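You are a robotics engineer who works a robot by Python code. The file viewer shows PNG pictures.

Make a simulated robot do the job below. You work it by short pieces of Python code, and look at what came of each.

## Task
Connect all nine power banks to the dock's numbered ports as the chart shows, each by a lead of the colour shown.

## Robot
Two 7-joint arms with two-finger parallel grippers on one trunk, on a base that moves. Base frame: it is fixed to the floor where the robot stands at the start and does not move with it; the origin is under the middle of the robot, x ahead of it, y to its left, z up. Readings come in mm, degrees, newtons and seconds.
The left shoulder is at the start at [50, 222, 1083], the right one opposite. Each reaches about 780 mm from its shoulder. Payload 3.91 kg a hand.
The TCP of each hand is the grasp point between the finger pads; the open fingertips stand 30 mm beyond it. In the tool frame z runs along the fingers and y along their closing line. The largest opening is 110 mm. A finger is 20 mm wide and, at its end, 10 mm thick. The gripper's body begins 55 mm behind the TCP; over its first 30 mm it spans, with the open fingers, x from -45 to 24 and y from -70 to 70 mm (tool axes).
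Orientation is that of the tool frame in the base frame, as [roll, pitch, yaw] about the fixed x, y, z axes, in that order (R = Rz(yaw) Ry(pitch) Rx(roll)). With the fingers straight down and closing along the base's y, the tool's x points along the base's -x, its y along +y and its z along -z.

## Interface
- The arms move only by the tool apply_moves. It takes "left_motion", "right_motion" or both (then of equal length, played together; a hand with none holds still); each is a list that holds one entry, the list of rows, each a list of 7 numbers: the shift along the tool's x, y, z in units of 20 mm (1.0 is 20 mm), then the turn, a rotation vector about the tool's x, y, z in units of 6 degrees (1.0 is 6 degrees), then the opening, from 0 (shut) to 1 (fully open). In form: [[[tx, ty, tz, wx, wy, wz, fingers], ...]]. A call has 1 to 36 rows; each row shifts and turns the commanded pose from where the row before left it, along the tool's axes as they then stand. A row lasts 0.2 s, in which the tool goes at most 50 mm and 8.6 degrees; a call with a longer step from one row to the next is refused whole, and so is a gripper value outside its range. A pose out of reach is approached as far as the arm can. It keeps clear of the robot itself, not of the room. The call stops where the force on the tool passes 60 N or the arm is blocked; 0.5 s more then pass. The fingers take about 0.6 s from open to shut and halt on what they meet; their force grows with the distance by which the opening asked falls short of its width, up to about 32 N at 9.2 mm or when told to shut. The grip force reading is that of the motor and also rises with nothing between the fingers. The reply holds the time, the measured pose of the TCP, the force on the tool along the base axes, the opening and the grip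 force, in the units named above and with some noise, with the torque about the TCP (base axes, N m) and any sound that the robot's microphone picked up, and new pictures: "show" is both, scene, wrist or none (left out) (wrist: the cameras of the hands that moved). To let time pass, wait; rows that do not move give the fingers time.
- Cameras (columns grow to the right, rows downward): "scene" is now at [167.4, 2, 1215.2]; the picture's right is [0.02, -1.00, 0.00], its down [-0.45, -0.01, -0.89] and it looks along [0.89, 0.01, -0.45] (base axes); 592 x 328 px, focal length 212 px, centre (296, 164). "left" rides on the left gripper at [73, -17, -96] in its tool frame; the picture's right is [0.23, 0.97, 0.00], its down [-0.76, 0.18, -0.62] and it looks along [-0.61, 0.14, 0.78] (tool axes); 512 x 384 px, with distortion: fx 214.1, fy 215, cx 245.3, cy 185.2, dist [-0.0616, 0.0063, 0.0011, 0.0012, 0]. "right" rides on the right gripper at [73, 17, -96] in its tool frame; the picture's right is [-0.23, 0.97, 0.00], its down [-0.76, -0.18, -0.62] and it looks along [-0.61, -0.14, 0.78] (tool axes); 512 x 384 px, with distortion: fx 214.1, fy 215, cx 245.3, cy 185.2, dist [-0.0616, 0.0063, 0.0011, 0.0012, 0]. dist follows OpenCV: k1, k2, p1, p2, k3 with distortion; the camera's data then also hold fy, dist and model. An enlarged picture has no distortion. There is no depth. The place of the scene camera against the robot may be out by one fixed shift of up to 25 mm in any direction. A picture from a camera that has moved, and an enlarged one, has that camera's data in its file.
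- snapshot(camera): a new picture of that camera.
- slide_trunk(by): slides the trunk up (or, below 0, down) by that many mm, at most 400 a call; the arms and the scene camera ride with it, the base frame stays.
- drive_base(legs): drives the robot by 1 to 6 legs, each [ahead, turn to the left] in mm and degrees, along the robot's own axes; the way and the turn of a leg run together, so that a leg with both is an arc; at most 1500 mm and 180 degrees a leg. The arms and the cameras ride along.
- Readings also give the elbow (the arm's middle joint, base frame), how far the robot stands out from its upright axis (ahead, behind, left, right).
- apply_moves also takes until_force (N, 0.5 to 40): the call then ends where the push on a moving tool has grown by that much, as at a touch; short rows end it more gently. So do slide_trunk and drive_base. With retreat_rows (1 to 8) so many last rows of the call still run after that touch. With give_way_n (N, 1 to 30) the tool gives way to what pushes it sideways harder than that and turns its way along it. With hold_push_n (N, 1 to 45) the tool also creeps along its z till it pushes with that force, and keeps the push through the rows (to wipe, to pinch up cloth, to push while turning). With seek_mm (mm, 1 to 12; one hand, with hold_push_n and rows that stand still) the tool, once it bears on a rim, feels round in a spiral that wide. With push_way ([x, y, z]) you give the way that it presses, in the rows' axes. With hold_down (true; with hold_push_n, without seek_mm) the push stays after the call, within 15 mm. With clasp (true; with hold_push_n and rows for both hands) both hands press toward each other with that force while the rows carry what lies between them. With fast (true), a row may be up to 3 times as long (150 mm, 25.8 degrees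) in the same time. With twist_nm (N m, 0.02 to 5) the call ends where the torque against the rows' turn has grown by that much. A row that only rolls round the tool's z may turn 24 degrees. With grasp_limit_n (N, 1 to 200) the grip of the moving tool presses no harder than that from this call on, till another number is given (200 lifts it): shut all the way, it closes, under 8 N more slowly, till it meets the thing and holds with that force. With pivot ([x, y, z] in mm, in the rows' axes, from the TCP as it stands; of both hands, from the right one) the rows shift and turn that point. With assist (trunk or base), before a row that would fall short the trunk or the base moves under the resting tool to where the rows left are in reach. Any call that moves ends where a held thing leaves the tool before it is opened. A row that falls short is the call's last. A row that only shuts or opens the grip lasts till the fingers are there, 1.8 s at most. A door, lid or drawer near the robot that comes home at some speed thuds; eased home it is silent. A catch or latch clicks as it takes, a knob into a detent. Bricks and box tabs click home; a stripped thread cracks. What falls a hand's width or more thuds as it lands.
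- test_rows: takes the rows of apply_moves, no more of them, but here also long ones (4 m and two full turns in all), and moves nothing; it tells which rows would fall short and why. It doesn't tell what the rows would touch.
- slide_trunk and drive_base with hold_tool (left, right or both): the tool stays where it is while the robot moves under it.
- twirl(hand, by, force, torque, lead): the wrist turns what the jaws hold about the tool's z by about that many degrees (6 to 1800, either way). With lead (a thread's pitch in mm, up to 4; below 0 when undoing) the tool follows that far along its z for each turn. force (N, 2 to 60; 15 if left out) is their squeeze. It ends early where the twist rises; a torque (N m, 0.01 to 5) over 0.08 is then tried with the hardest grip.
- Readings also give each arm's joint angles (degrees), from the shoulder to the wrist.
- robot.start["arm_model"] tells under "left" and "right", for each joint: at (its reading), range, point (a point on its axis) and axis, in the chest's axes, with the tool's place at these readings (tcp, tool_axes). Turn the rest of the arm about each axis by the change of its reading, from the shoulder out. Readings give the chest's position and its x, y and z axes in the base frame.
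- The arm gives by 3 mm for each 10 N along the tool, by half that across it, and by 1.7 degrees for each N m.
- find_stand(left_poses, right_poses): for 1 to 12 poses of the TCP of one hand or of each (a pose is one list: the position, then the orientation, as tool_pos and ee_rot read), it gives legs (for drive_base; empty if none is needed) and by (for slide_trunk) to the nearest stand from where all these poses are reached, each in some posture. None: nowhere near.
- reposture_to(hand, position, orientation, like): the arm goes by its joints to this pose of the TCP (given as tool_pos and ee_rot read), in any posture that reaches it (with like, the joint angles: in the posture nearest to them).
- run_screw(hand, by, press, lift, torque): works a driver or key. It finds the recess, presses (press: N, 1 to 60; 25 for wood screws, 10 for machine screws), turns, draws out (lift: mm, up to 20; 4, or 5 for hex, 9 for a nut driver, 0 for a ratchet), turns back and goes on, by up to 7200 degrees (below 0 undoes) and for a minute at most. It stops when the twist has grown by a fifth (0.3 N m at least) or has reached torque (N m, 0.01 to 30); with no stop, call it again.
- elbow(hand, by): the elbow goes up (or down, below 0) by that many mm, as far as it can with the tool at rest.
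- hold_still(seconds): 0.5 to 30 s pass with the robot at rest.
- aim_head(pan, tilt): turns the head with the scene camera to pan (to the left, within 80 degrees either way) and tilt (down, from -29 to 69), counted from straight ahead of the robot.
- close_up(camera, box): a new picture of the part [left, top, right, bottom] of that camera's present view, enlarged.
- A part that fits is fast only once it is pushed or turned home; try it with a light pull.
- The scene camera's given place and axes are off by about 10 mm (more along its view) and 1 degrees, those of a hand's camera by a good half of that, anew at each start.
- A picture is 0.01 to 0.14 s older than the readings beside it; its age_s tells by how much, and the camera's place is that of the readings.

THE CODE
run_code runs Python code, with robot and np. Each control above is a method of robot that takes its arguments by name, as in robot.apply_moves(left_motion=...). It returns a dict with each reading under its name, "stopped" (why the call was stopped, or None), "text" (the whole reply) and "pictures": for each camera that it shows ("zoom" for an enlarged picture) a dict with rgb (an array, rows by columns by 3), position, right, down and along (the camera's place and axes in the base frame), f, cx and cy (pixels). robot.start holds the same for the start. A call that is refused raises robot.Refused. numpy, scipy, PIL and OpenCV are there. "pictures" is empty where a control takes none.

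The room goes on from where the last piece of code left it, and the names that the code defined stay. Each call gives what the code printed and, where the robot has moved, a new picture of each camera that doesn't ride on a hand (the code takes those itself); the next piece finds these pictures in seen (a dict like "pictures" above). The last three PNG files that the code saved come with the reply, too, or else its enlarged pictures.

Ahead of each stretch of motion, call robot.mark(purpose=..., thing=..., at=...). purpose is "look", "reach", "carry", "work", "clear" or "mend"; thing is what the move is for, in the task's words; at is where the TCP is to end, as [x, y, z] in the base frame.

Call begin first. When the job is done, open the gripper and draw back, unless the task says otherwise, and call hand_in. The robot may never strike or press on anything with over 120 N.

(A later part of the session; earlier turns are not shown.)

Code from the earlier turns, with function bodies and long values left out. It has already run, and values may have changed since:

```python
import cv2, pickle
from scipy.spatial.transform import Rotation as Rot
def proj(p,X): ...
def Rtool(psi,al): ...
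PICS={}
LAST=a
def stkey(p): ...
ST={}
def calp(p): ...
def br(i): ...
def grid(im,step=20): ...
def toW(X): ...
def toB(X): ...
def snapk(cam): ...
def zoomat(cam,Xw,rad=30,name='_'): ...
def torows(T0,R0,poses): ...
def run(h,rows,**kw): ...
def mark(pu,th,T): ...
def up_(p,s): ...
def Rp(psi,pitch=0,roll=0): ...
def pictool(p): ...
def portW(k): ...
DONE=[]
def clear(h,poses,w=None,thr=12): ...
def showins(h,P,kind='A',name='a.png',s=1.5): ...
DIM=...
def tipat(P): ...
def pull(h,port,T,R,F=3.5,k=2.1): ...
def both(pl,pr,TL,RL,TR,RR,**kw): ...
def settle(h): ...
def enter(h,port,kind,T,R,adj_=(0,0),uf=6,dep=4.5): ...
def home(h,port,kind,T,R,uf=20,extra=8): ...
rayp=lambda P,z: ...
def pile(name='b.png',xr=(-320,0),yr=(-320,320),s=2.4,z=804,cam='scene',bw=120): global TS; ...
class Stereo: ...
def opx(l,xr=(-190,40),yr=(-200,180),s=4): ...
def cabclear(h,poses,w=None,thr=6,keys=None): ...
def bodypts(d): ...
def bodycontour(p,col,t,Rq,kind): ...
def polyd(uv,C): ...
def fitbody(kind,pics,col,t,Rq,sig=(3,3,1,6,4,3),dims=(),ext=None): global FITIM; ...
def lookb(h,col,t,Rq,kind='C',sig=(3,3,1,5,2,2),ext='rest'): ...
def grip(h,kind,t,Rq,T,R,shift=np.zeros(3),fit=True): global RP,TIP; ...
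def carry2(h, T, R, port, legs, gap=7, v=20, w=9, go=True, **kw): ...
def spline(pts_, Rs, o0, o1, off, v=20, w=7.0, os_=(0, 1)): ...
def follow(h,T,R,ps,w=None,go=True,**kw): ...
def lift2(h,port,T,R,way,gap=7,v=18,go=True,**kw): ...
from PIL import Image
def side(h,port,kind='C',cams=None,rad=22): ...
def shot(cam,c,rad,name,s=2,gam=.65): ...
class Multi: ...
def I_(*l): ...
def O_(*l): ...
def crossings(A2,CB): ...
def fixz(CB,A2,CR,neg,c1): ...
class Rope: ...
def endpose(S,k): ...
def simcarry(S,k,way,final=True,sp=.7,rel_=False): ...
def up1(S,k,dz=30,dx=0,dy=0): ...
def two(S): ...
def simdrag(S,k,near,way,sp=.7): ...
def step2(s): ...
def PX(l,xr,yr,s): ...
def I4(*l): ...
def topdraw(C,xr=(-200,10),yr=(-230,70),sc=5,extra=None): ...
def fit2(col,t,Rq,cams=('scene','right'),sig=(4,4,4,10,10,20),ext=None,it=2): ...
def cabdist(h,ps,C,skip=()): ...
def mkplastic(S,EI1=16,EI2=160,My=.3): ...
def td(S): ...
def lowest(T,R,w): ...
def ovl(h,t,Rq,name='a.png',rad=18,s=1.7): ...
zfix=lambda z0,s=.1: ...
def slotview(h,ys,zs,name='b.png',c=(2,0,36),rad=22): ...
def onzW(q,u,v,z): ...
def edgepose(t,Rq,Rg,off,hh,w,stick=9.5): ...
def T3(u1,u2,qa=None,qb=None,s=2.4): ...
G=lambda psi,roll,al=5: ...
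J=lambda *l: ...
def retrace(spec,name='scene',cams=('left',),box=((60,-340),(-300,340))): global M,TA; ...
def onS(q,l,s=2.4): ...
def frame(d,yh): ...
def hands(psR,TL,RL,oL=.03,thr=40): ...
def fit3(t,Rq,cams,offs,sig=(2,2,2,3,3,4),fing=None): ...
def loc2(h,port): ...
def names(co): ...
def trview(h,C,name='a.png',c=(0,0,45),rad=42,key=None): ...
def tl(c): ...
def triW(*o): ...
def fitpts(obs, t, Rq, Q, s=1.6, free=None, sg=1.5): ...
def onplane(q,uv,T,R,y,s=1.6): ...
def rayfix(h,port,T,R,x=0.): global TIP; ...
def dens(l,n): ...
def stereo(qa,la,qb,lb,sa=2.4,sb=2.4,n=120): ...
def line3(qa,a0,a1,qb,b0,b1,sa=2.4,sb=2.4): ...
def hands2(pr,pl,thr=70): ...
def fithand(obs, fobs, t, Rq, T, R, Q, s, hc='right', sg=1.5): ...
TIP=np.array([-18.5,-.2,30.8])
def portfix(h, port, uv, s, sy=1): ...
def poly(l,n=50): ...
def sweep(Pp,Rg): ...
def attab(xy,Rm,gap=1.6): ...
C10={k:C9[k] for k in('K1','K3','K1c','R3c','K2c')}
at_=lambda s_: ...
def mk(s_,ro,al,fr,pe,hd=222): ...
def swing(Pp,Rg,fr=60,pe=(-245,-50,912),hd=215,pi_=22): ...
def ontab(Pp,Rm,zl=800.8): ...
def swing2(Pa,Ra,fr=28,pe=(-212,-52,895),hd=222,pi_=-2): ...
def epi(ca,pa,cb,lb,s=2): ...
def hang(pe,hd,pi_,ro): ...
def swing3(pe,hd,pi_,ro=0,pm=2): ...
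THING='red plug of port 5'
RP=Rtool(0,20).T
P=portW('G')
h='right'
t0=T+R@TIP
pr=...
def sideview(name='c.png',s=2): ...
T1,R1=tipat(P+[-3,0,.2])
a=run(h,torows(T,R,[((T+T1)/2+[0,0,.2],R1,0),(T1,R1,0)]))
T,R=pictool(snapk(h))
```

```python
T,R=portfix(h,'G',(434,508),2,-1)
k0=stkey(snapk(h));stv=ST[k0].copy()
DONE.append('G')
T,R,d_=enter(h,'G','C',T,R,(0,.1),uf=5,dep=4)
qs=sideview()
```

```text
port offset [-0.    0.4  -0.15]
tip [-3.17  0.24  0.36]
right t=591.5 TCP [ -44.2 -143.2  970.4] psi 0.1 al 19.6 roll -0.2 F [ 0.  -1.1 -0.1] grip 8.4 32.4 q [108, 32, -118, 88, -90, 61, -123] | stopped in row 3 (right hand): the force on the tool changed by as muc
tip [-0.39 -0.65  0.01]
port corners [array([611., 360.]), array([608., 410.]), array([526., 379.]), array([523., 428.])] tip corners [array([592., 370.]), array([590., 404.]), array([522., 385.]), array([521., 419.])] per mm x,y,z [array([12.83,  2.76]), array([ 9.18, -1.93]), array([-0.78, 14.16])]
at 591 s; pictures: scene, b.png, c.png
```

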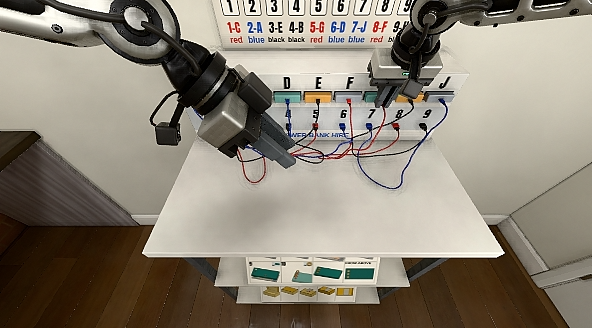

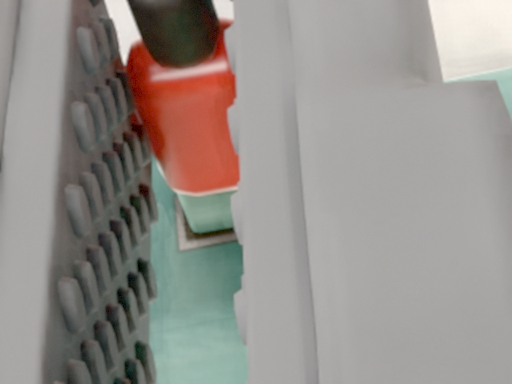

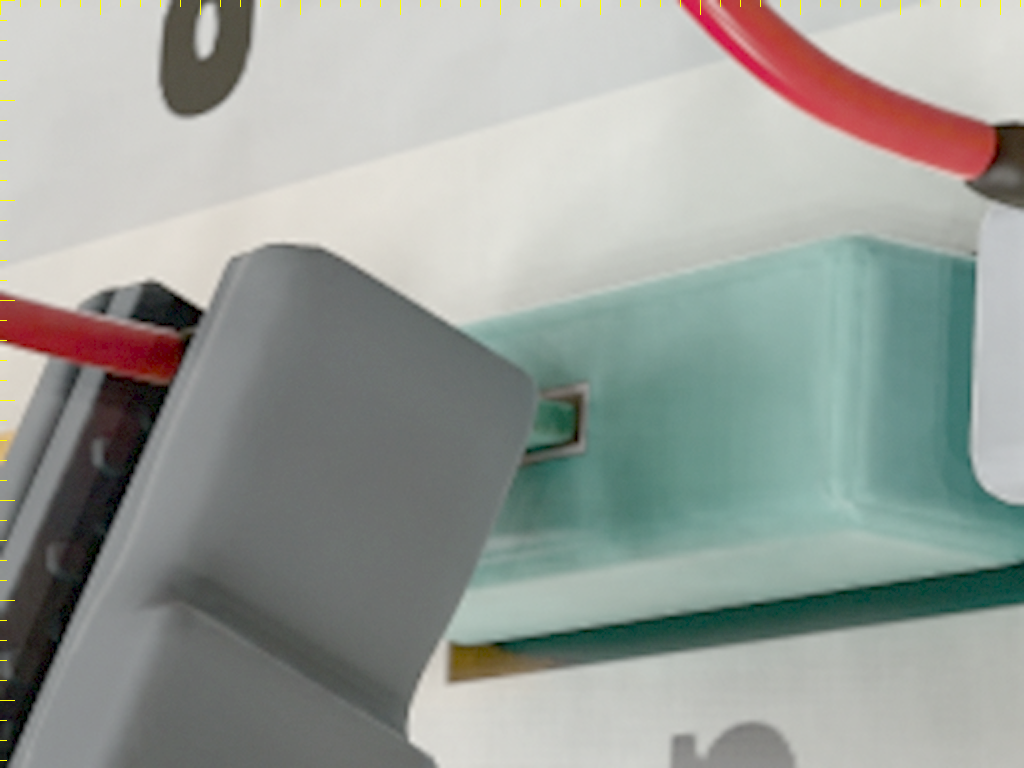

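```python
ST[stkey(snapk(h))]=stv.copy();T,R=pictool(snapk(h));print(T+R@TIP-P)
e0=(T+R@TIP-P)[0];T=T+[1.3-e0,0,0]
Tm0=toW(np.array(LAST['right_tool_pos'])) if 'right_tool_pos' in LAST else None;print(Tm0)
T,R,sn=home(h,'G','C',T,R,uf=13,extra=4.6);print(sn,[l for l in LAST.get('text','').split('\n') if 'sound' in l or 'heard' in l])
qs=sideview()
```

```text
[-0.38 -1.05  0.17]
[ -44.23 -143.25  970.4 ]
right t=592.9 TCP [ -39.2 -143.1  969.4] psi -0.1 al 19.4 roll -0.4 F [ 2.  -1.2 -0.2] grip 8.4 31.6 q [108, 31, -118, 86, -90, 62, -124] | stopped in row 4 (right hand): the force on the tool changed by as muc
    ['heard: snap']
tip [6.03 0.   0.11] torque [-0.07 -0.06 -0.01]
True ['heard: snap']
port corners [array([617., 369.]), array([614., 419.]), array([532., 387.]), array([529., 436.])] tip corners [array([686., 397.]), array([685., 431.]), array([615., 412.]), array([614., 445.])] per mm x,y,z [array([12.84,  2.77]), array([ 9.15, -1.9 ]), array([-0.8 , 14.16])]
at 593 s; pictures: scene, a.png, c.png
```

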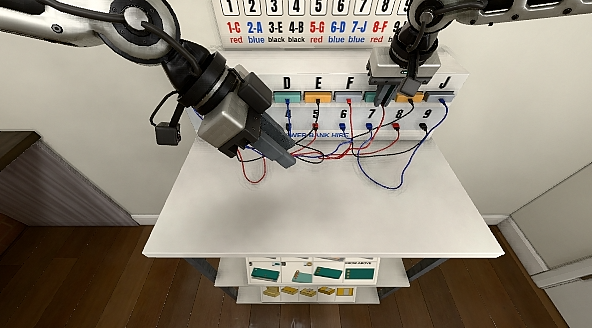

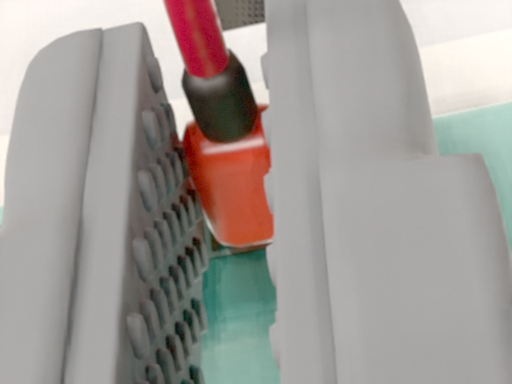

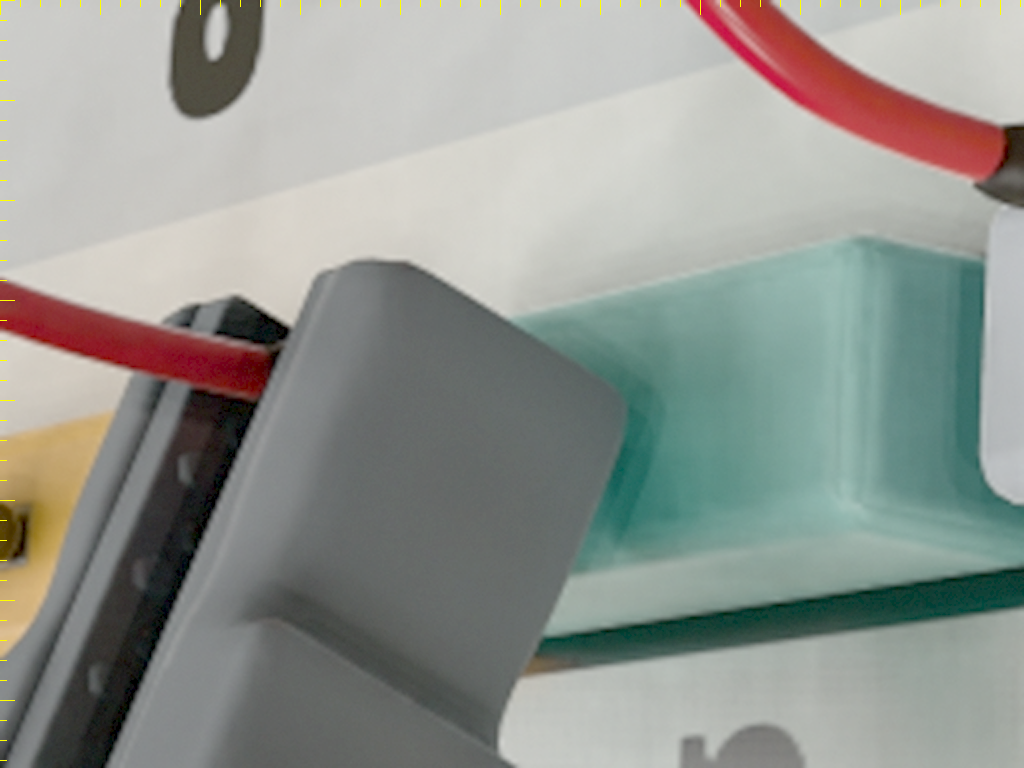

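```python
T,R=pull(h,'G',T,R,F=4.5,k=1.9)
p=zoomat(h,P+[-5,0,0],14);Image.fromarray(br(up_(p,1.5))).save('a.png')
```

```text
right t=593.5 TCP [ -39.4 -143.5  969.2] psi -0.0 al 20.0 roll 0.2 F [ 3.5 -0.2 -1.3] grip 8.4 31.9 q [108, 32, -118, 87, -91, 61, -124] | 
moved [-0.09  0.34 -0.29] tip [6.19 0.74 0.12]
at 594 s; pictures: scene, a.png
```

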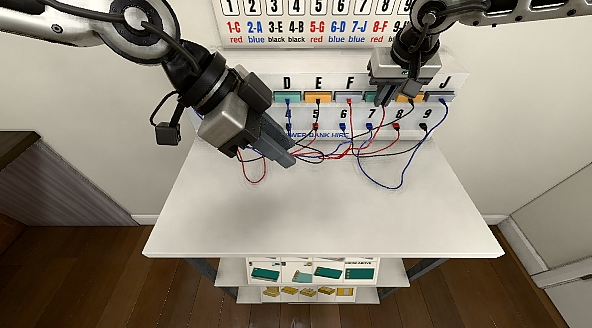

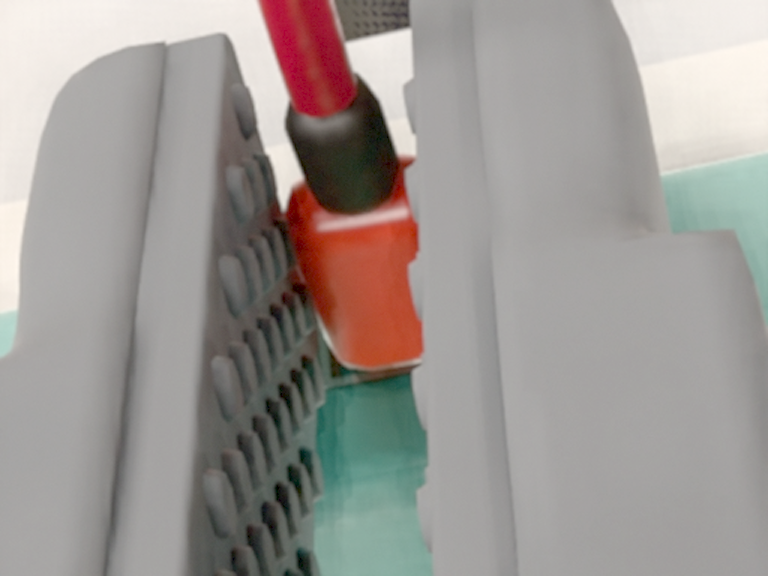

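```python
z=R[:,2]
pr=[(T+[.6,0,0],R,.16),(T-z*7+[-1,0,0],R,.19),(T-z*24+[-2,0,0],R,.2)]+spline([T-z*24+[-2,0,0],T-z*55+[-20,-8,0],(-215,-270,1030)],[R,R,Rtool(12,16)],.2,.5,np.zeros(3),v=24,w=5)
TL,RL=pictool(snapk('left'))
pl=spline([TL,(-240,170,1020),(-225,290,1030)],[RL,Rtool(-55,26),Rtool(-12,16)],.25,.5,np.zeros(3),v=20,w=6.3)
print(len(pl),len(pr));hands2(pr,pl);clear('left',pl);cabdist('left',pl,C10);clear('right',pr);cabdist('right',pr,C10)
N=max(len(pl),len(pr));txt=robot.test_rows(left_motion=[torows(TL,RL,pl+[pl[-1]]*(N-len(pl)))],right_motion=[torows(T,R,pr+[pr[-1]]*(N-len(pr)))])['text'];print(txt)
if 'every row is in reach' in txt and 'short' not in txt:
    mark('clear',THING,pr[-1][0]);a=both(pl,pr,TL,RL,T,R);print(a['stopped'])
    shot('scene',(-60,0,890),215,'a.png',2)
```

```text
12 12
hand gap [176, 194, 213, 231, 253, 278, 300, 324, 354, 386, 417, 443]
clearance {} of 12
cables {}
clearance {('fing', 'banks'): (1.6, 0), ('fing', 'G'): (3.4, 0)} of 12
cables {}
left hand would fall short: row 5, 6, 7, 8, 9, 10, 11, 12 (row 5: joint 3, 7 at its end (1 is at the shoulder); short by 18.0 mm and 7.0 degrees; another posture of the arm reaches the last pose; with assist the robot looks for a place from which the rows are in reach)
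at 594 s; pictures: scene
```

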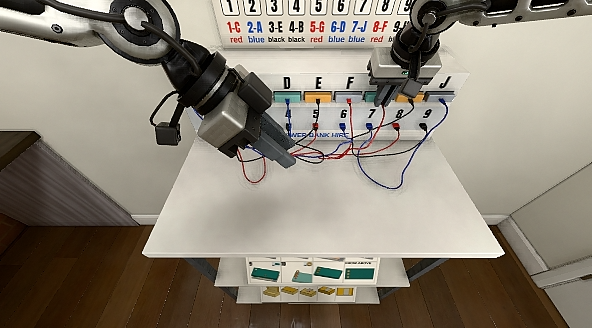

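```python
ok=False
for e_,Re_ in [((-215,330,1020),Rtool(-110,22)),((-200,320,1010),Rtool(-125,18)),((-190,300,1010),Rtool(-140,15))]:
    pl=spline([TL,e_],[RL,Re_],.25,.5,np.zeros(3),v=21,w=6.3)
    N=max(len(pl),len(pr));txt=robot.test_rows(left_motion=[torows(TL,RL,pl+[pl[-1]]*(N-len(pl)))],right_motion=[torows(T,R,pr+[pr[-1]]*(N-len(pr)))])['text'];print(txt)
    if 'every row is in reach' in txt and 'short' not in txt: ok=True;break
hands2(pr,pl);clear('left',pl);cabdist('left',pl,C10)
if ok:
    mark('clear',THING,pr[-1][0]);a=both(pl,pr,TL,RL,T,R);print(a['stopped'])
    shot('scene',(-60,0,890),215,'a.png',2)
```

```text
every row is in reach
hand gap [176, 193, 214, 241, 266, 294, 328, 369, 411, 450, 487, 516]
clearance {} of 12
cables {}
left t=597.0 TCP [-213.9  333.  1017.3] psi -109.8 al 22.1 roll 0.1 F [-0.2  1.   0.1] grip 55.6 0.0 q [124, 70, -124, 102, -58, 83, 96] | 
right t=597.0 TCP [-218.7 -269.1 1035.8] psi 11.9 al 15.7 roll -0.1 F [ 0.3 -0.2  0.3] grip 54.4 0.1 q [127, 75, -118, 126, -87, 79, -142] | 
None
at 597 s; pictures: scene, a.png
```

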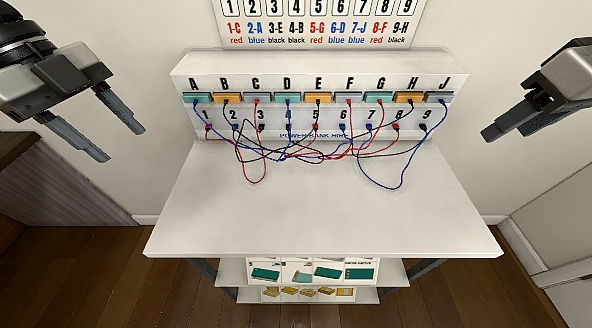

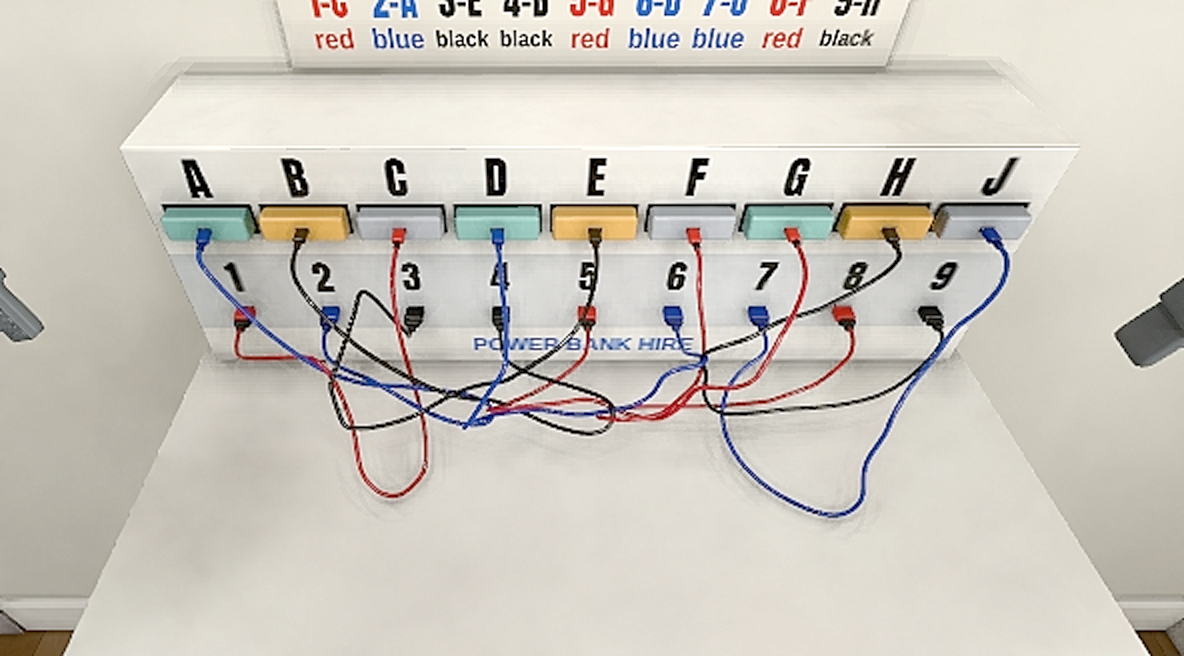

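```python
names=list('ABCDEFGHJ')+['p%d'%i for i in range(1,10)]
def tiles(cam,rad=13):
    ims=[]
    for n_ in names:
        try:
            p=zoomat(cam,portW(n_)+[-6,0,0],rad);im=p['rgb'];H_,W_=im.shape[:2];x0=(W_-H_)//2
            im=cv2.resize(br(im[:,x0:x0+H_].copy()),(250,250),interpolation=cv2.INTER_AREA)
        except Exception as e: im=np.zeros((250,250,3),np.uint8)
        im=np.ascontiguousarray(im);cv2.putText(im,n_,(5,22),0,.8,(255,0,255),2);ims.append(im)
    return np.vstack([np.hstack(ims[i:i+6]) for i in(0,6,12)])
for cam,nm in [('scene','a.png'),('left','b.png'),('right','c.png')]:
    Image.fromarray(tiles(cam,15)).save(nm)
```

```text
at 597 s; pictures: a.png, b.png, c.png
```

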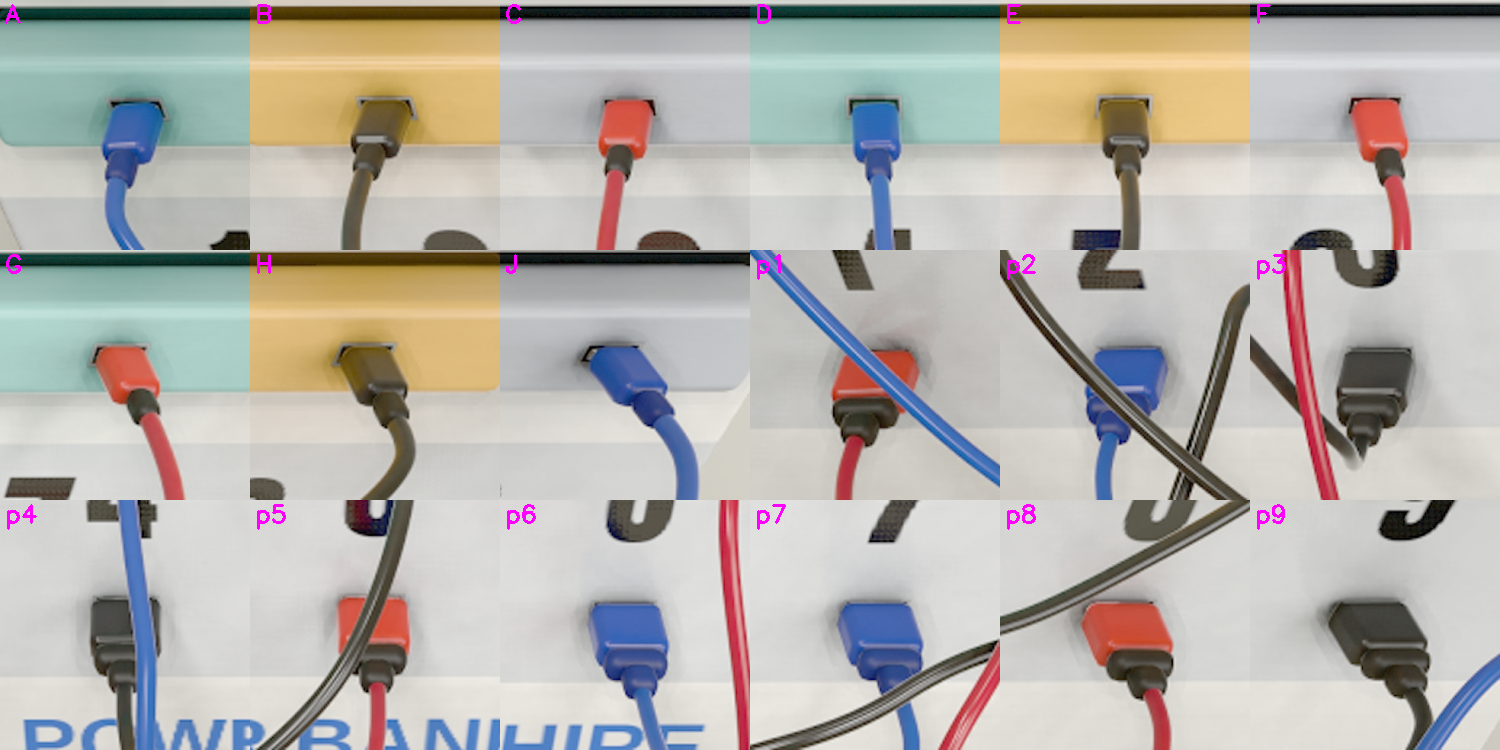

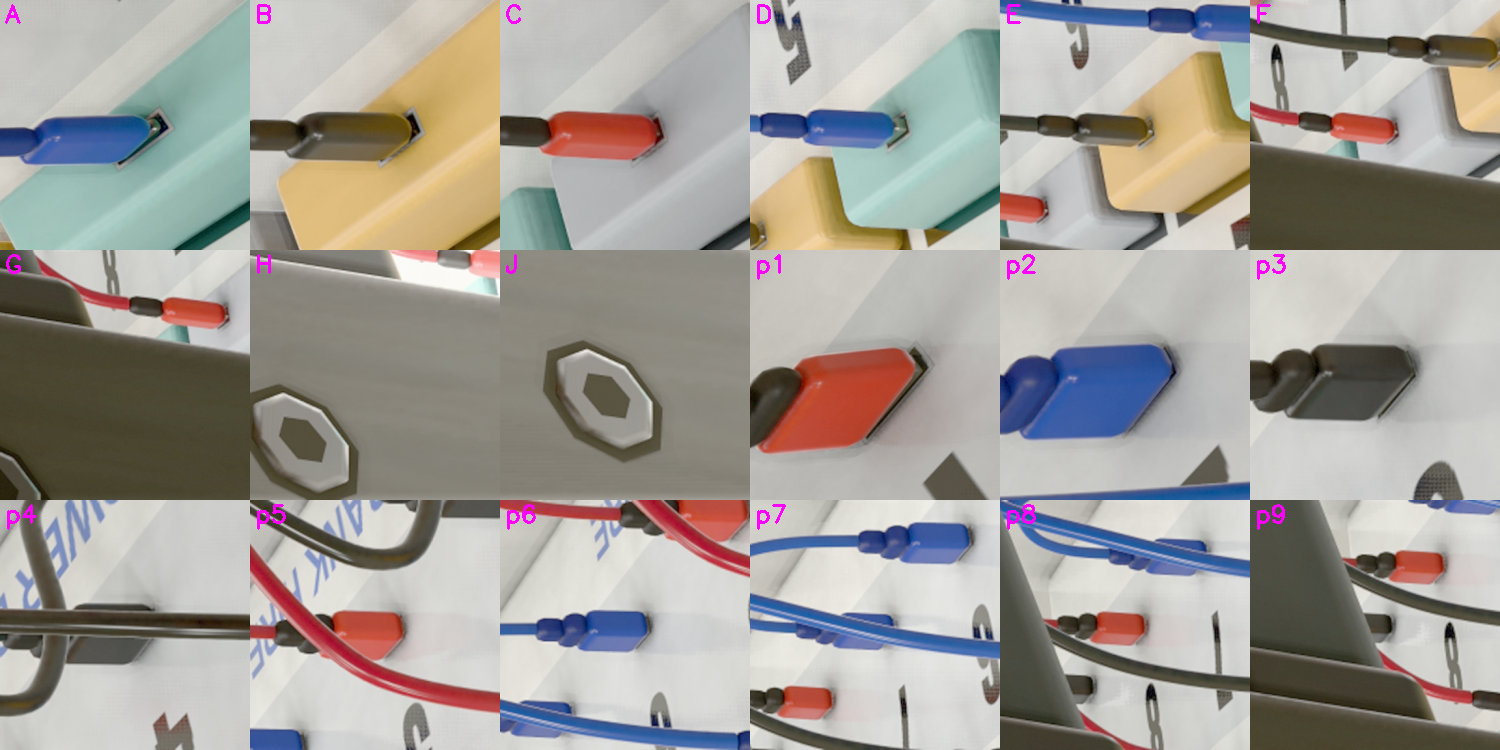

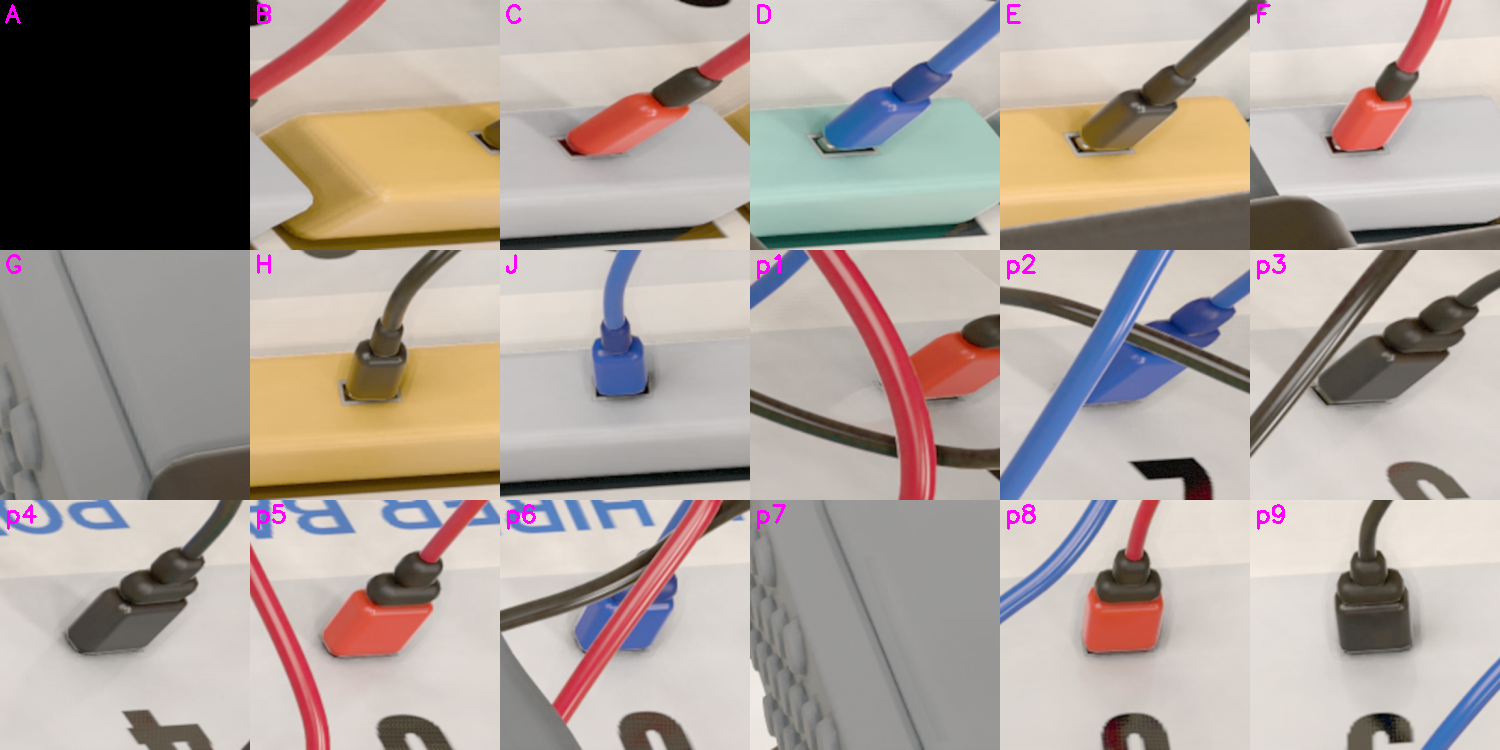

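```python
ZZ={}
def tiles2(cam,ns,rad=11,sz=500):
    ims=[]
    for n_ in ns:
        p=zoomat(cam,portW(n_)+[-7,0,0],rad);ZZ[cam,n_]=p;im=p['rgb'];H_,W_=im.shape[:2]
        im=cv2.resize(br(im.copy()),(W_,H_));im=np.ascontiguousarray(im);cv2.putText(im,n_,(5,22),0,.8,(255,0,255),2);ims.append(im)
        q=calp(p);P_=portW(n_);print(n_,'px/mm',[np.round(proj(q,toB(P_+d))[0]-proj(q,toB(P_))[0],1).tolist() for d in np.eye(3)])
    return np.vstack([np.hstack(ims[i:i+3]) for i in range(0,len(ns),3)])
Image.fromarray(tiles2('left',list('ABCDEF'))).save('a.png')
Image.fromarray(tiles2('left',['p1','p2','p3','p5','p6','p8'],13)).save('b.png')
print(DIM)
```

```text
A px/mm [[14.3, -0.2], [11.2, -8.5], [6.2, 9.1]]
B px/mm [[13.9, 0.2], [8.3, -6.3], [4.6, 10.6]]
C px/mm [[10.8, 0.4], [5.2, -4.0], [2.8, 9.0]]
D px/mm [[8.8, 0.4], [3.6, -2.7], [1.9, 7.7]]
E px/mm [[7.4, 0.4], [2.6, -2.0], [1.3, 6.8]]
F px/mm [[6.4, 0.4], [2.0, -1.5], [1.0, 6.0]]
p1 px/mm [[12.0, -0.7], [8.5, -10.0], [4.7, 6.2]]
p2 px/mm [[11.8, -0.3], [6.7, -7.8], [3.6, 7.6]]
p3 px/mm [[9.5, 0.0], [4.4, -5.2], [2.4, 6.9]]
p5 px/mm [[6.8, 0.2], [2.4, -2.8], [1.2, 5.6]]
p6 px/mm [[5.9, 0.2], [1.8, -2.2], [0.9, 5.1]]
p8 px/mm [[4.7, 0.2], [1.2, -1.4], [0.6, 4.3]]
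{'A': {'ml': 12, 'mw': 6, 'mh': 2.25, 'mr': 0.0, 'ol': 14, 'ow': 7.55, 'oh': 4.0, 'orr': 2.0, 'hx': 5.2, 'hy': 3.0, 'hs': 1.05}, 'C': {'ml': 6.7, 'mw': 4.15, 'mh': 1.25, 'mr': 1.1, 'ol': 14.5, 'ow': 4.55, 'oh': 2.9, 'orr': 2.0}}
at 597 s; pictures: a.png, b.png
```

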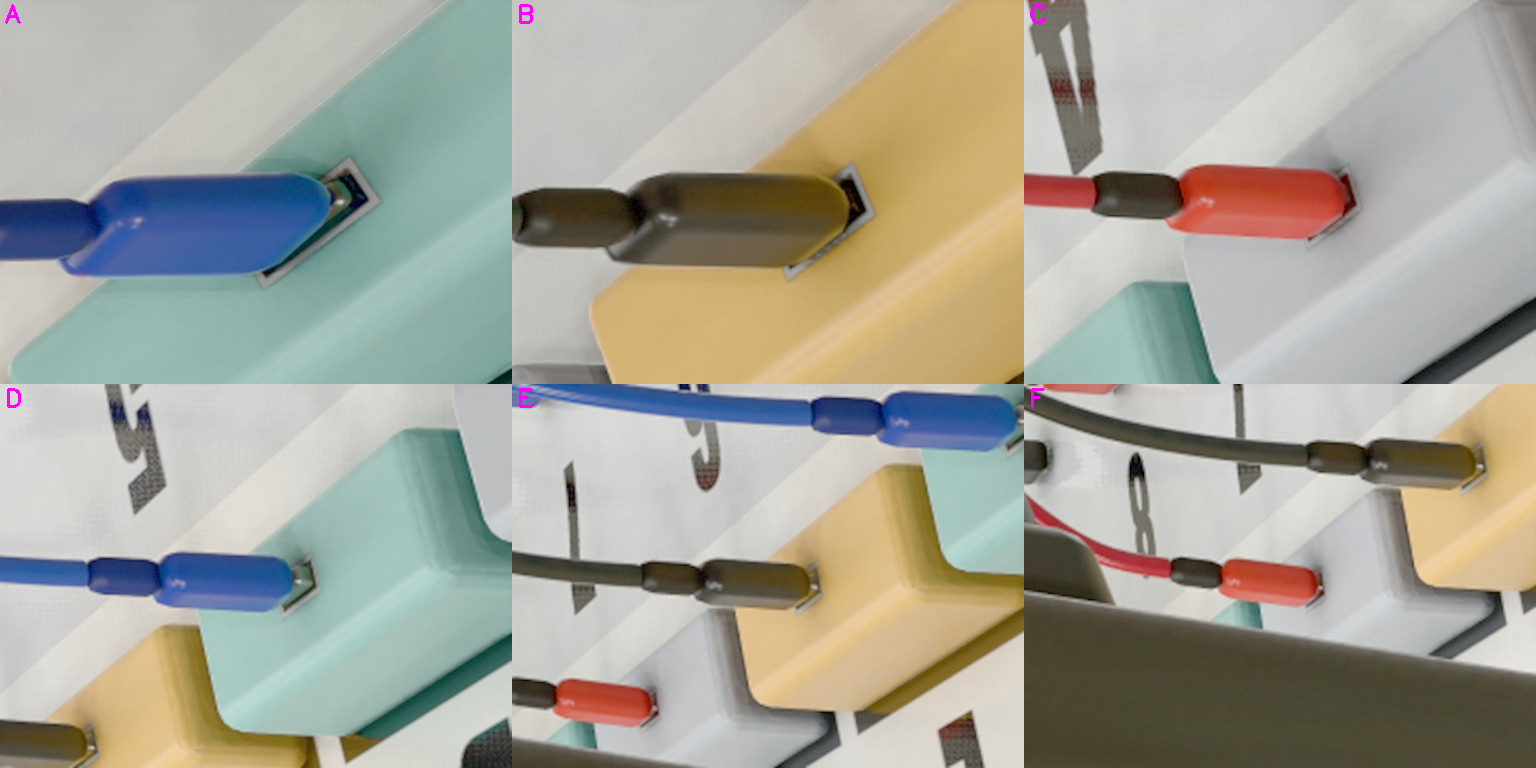

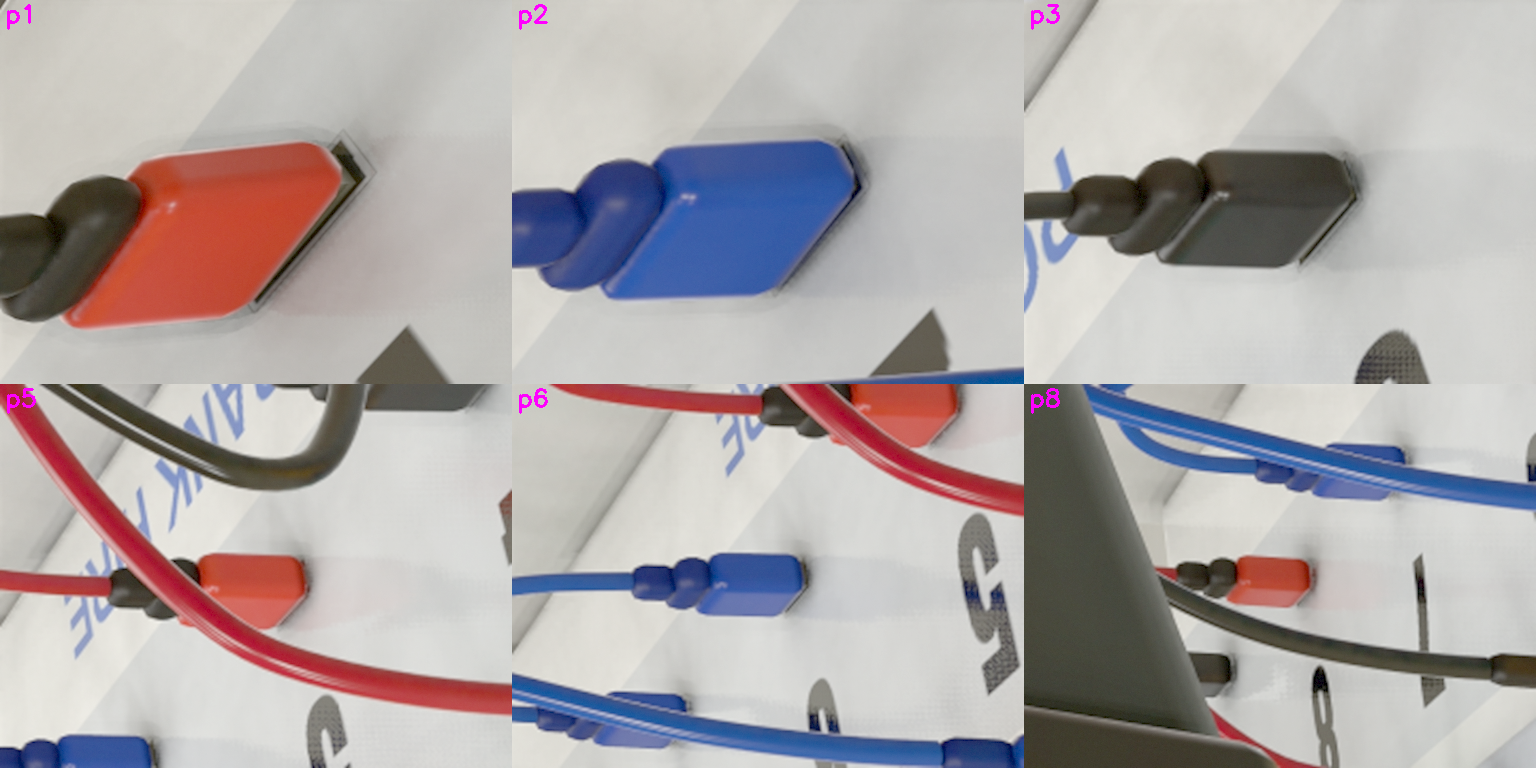

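```python
def tiles3(cam,ns,rad=11):
    ims=[]
    for n_ in ns:
        p=zoomat(cam,portW(n_)+[-10,0,0],rad);ZZ[cam,n_]=p;im=p['rgb'];H_,W_=im.shape[:2];x0=(W_-H_)//2;s=500/H_
        im=cv2.resize(br(im[:,x0:x0+H_].copy()),(500,500),interpolation=cv2.INTER_CUBIC);im=np.ascontiguousarray(im);cv2.putText(im,n_,(5,22),0,.8,(255,0,255),2);ims.append(im)
        q=calp(p);P_=portW(n_);f=lambda X:np.round((proj(q,toB(X))[0]+.5-[x0,0])*s-.5,0).tolist()
        print(cam,n_,'frame top corners',f(P_+[0,5.3,2.35]),f(P_+[0,-5.3,2.35]),'relief end',f(P_+[-22,0,0]),'per mm',np.round((proj(q,toB(P_+[-22,0,0]))[0]-proj(q,toB(P_+[-23,0,0]))[0])*s,1))
    return np.vstack([np.hstack(ims[i:i+3]) for i in range(0,len(ns),3)])
Image.fromarray(tiles3('scene',list('ACDGHJ'),13)).save('a.png')
Image.fromarray(tiles3('right',list('CDEFHJ'),13)).save('b.png')
print(list(PICS)[-80:])
```

```text
scene A frame top corners [221.0, 172.0] [331.0, 171.0] relief end [211.0, 322.0] per mm [ 3.4 -6. ]
scene C frame top corners [199.0, 169.0] [309.0, 169.0] relief end [228.0, 320.0] per mm [ 1.4 -6.1]
scene D frame top corners [189.0, 168.0] [299.0, 167.0] relief end [238.0, 318.0] per mm [ 0.3 -6.1]
scene G frame top corners [175.0, 164.0] [286.0, 163.0] relief end [284.0, 314.0] per mm [-2.8 -6.1]
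scene H frame top corners [168.0, 162.0] [279.0, 162.0] relief end [297.0, 313.0] per mm [-3.9 -6.1]
scene J frame top corners [162.0, 161.0] [272.0, 161.0] relief end [310.0, 312.0] per mm [-4.9 -6.1]
right C frame top corners [218.0, 330.0] [105.0, 338.0] relief end [385.0, 174.0] per mm [-11.7   6.6]
right D frame top corners [236.0, 326.0] [122.0, 334.0] relief end [364.0, 172.0] per mm [-9.7  6.5]
right E frame top corners [255.0, 325.0] [140.0, 333.0] relief end [342.0, 173.0] per mm [-7.6  6.4]
right F frame top corners [264.0, 326.0] [148.0, 334.0] relief end [311.0, 177.0] per mm [-5.6  6.3]
right H frame top corners [308.0, 321.0] [191.0, 329.0] relief end [273.0, 176.0] per mm [-1.3  6.1]
right J frame top corners [319.0, 322.0] [201.0, 330.0] relief end [242.0, 180.0] per mm [0.8 5.9]
['s1a', 's1b', 's1c', 's1d', 'l1', 'r1', 'l1a', 'l1b', 'r1a', 'r1b', 'l1c', 'l1d', 'r1c', 'r1d', 's2a', 's2b', 's2c', 's2d', 's2e', 's2f', 'l2', 'r2', 't', 't2', 't3', 'l2a', 'l2b', 'r2a', 'r2b', 'fl1', 'fl2', 'fr1', 'fr2', 'gl1', 'gl2', 'gr1', 'gr2', '_', 'r3', 'r3a', 'r3b', 'r4_0', 'r4_1', 'r5_0', 'r6_0', 'r7_0', 'r7_1', 'r8_0', 'r8_1', 'r9_0', 'r9_1', 'r9_2', 'r10_0', 'r10_1', 'r10_2', 'l3_0', 'l3_1', 'l4_0', 'l4_1', 'l5_0']
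at 597 s; pictures: a.png, b.png
```

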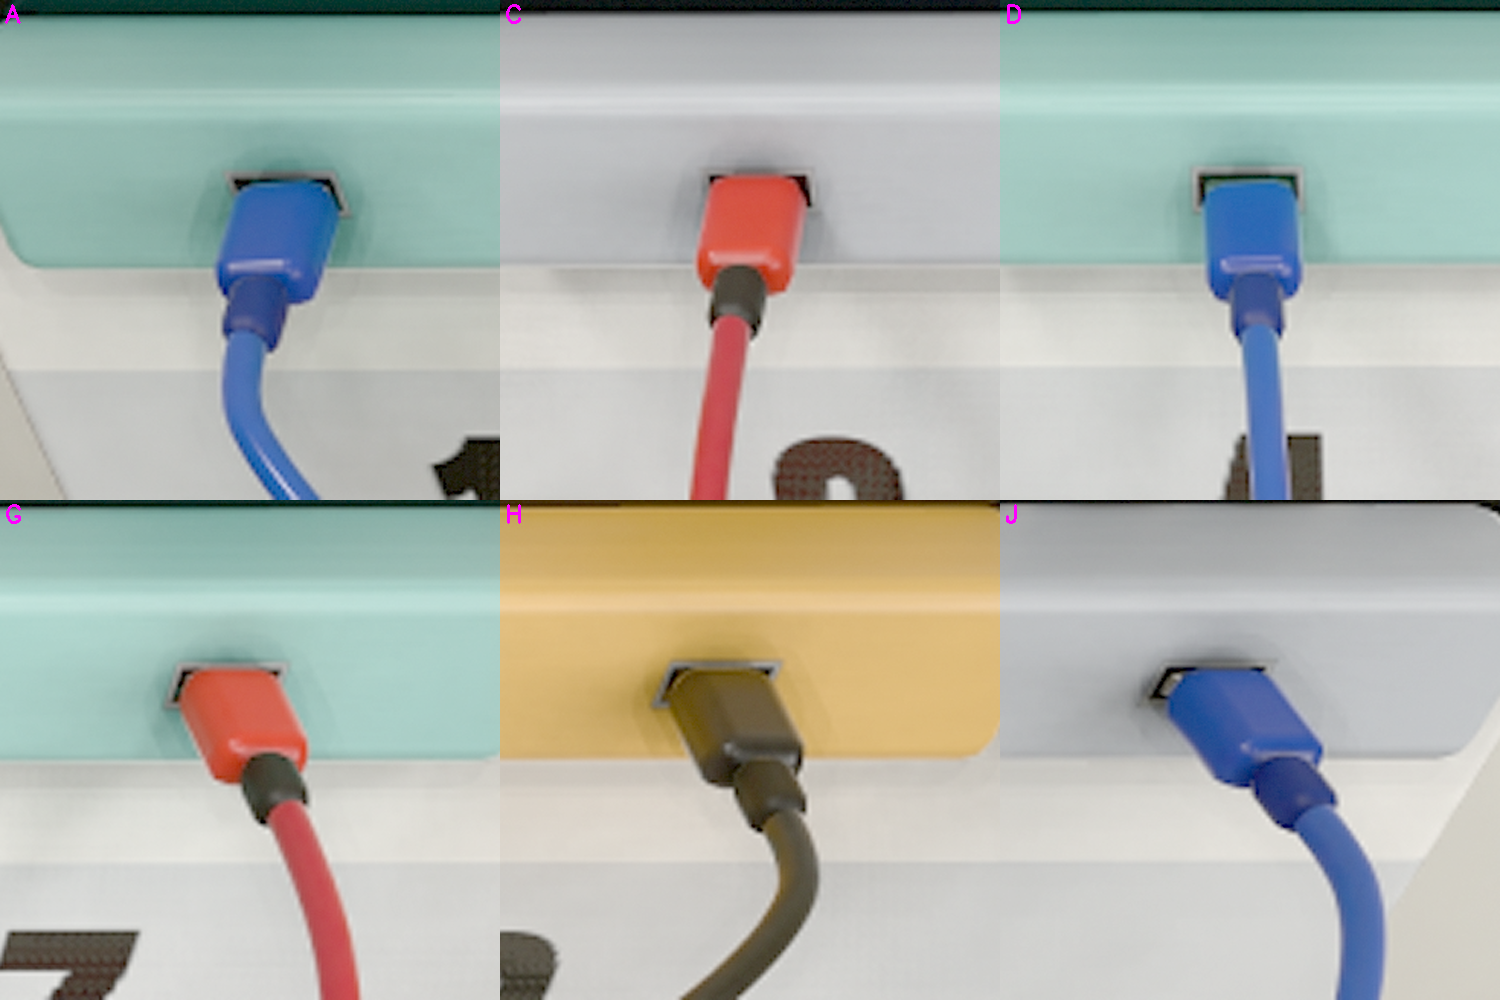

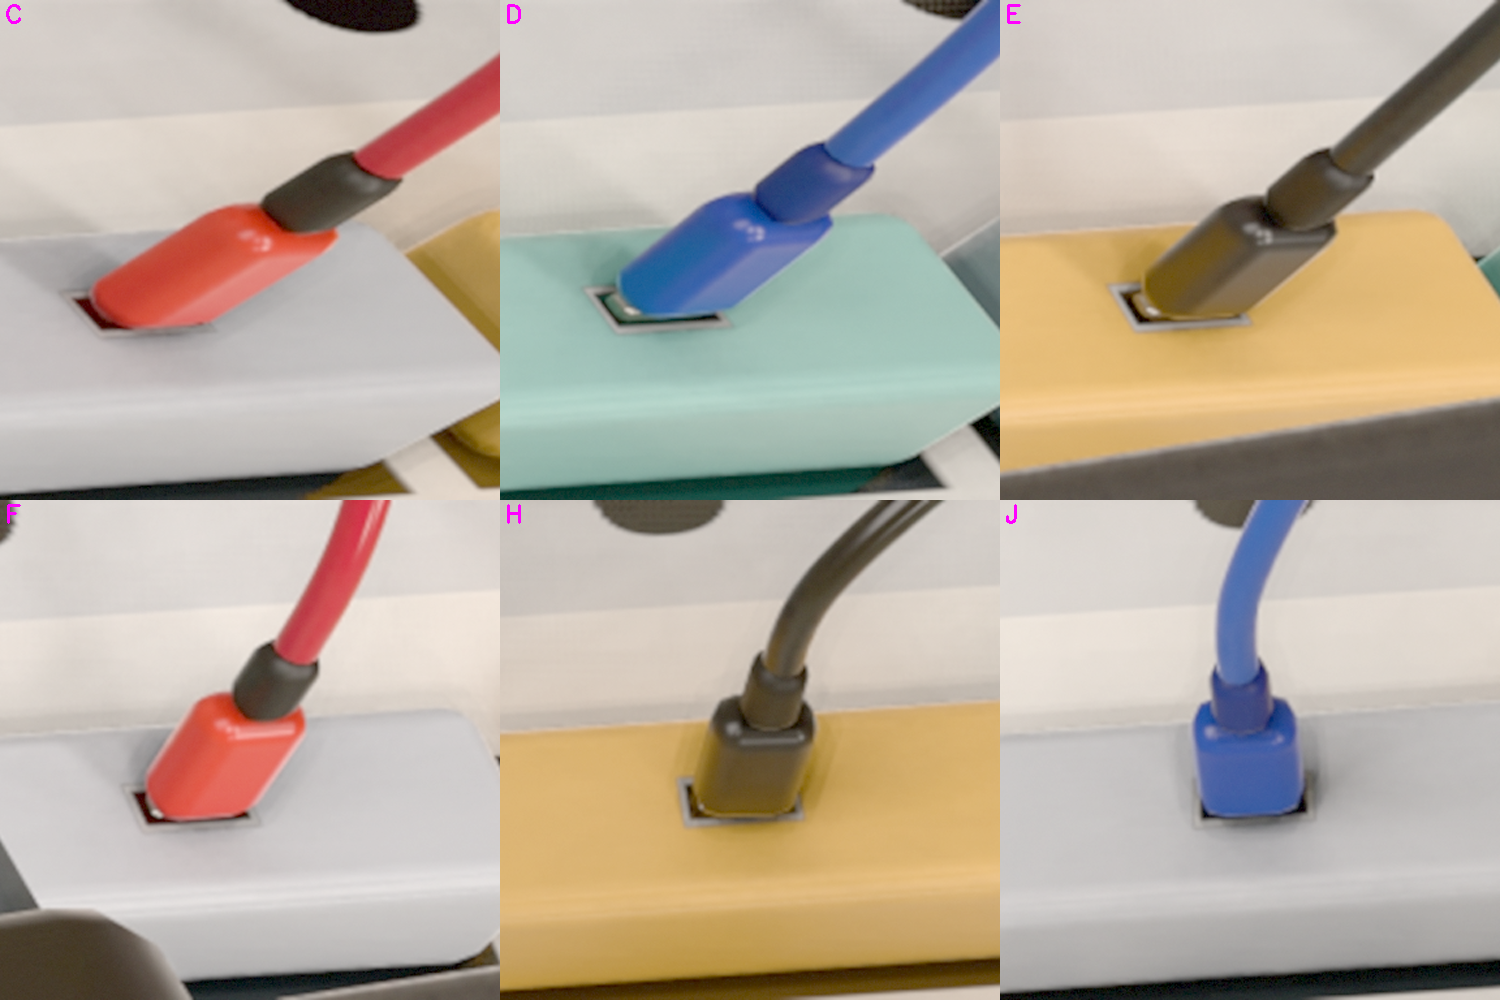

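```python
ZT_={}
def tile(cam,n_,rad,cx=-11,W=750,H=500):
    p=zoomat(cam,portW(n_)+[cx,0,0],rad);im=p['rgb'];H_,W_=im.shape[:2];s=H/H_;w=min(W_,int(round(W/s)));x0=(W_-w)//2
    im=cv2.resize(br(im[:,x0:x0+w].copy()),None,fx=s,fy=s,interpolation=cv2.INTER_CUBIC);out=np.zeros((H,W,3),np.uint8);out[:,:min(W,im.shape[1])]=im[:H,:W]
    cv2.putText(out,cam+' '+n_,(5,22),0,.8,(255,0,255),2);ZT_[cam,n_]=(calp(p),s,x0);return out
def sheet(items,name):
    ims=[tile(*it) for it in items];Image.fromarray(np.vstack([np.hstack(ims[i:i+2]) for i in range(0,len(ims),2)])).save(name)
sheet([('left','A',11,-12),('left','B',10,-12),('left','C',8),('left','D',8)],'a.png')
sheet([('scene','A',10),('scene','B',10),('scene','C',10),('scene','D',10)],'b.png')
```

```text
at 597 s; pictures: a.png, b.png
```

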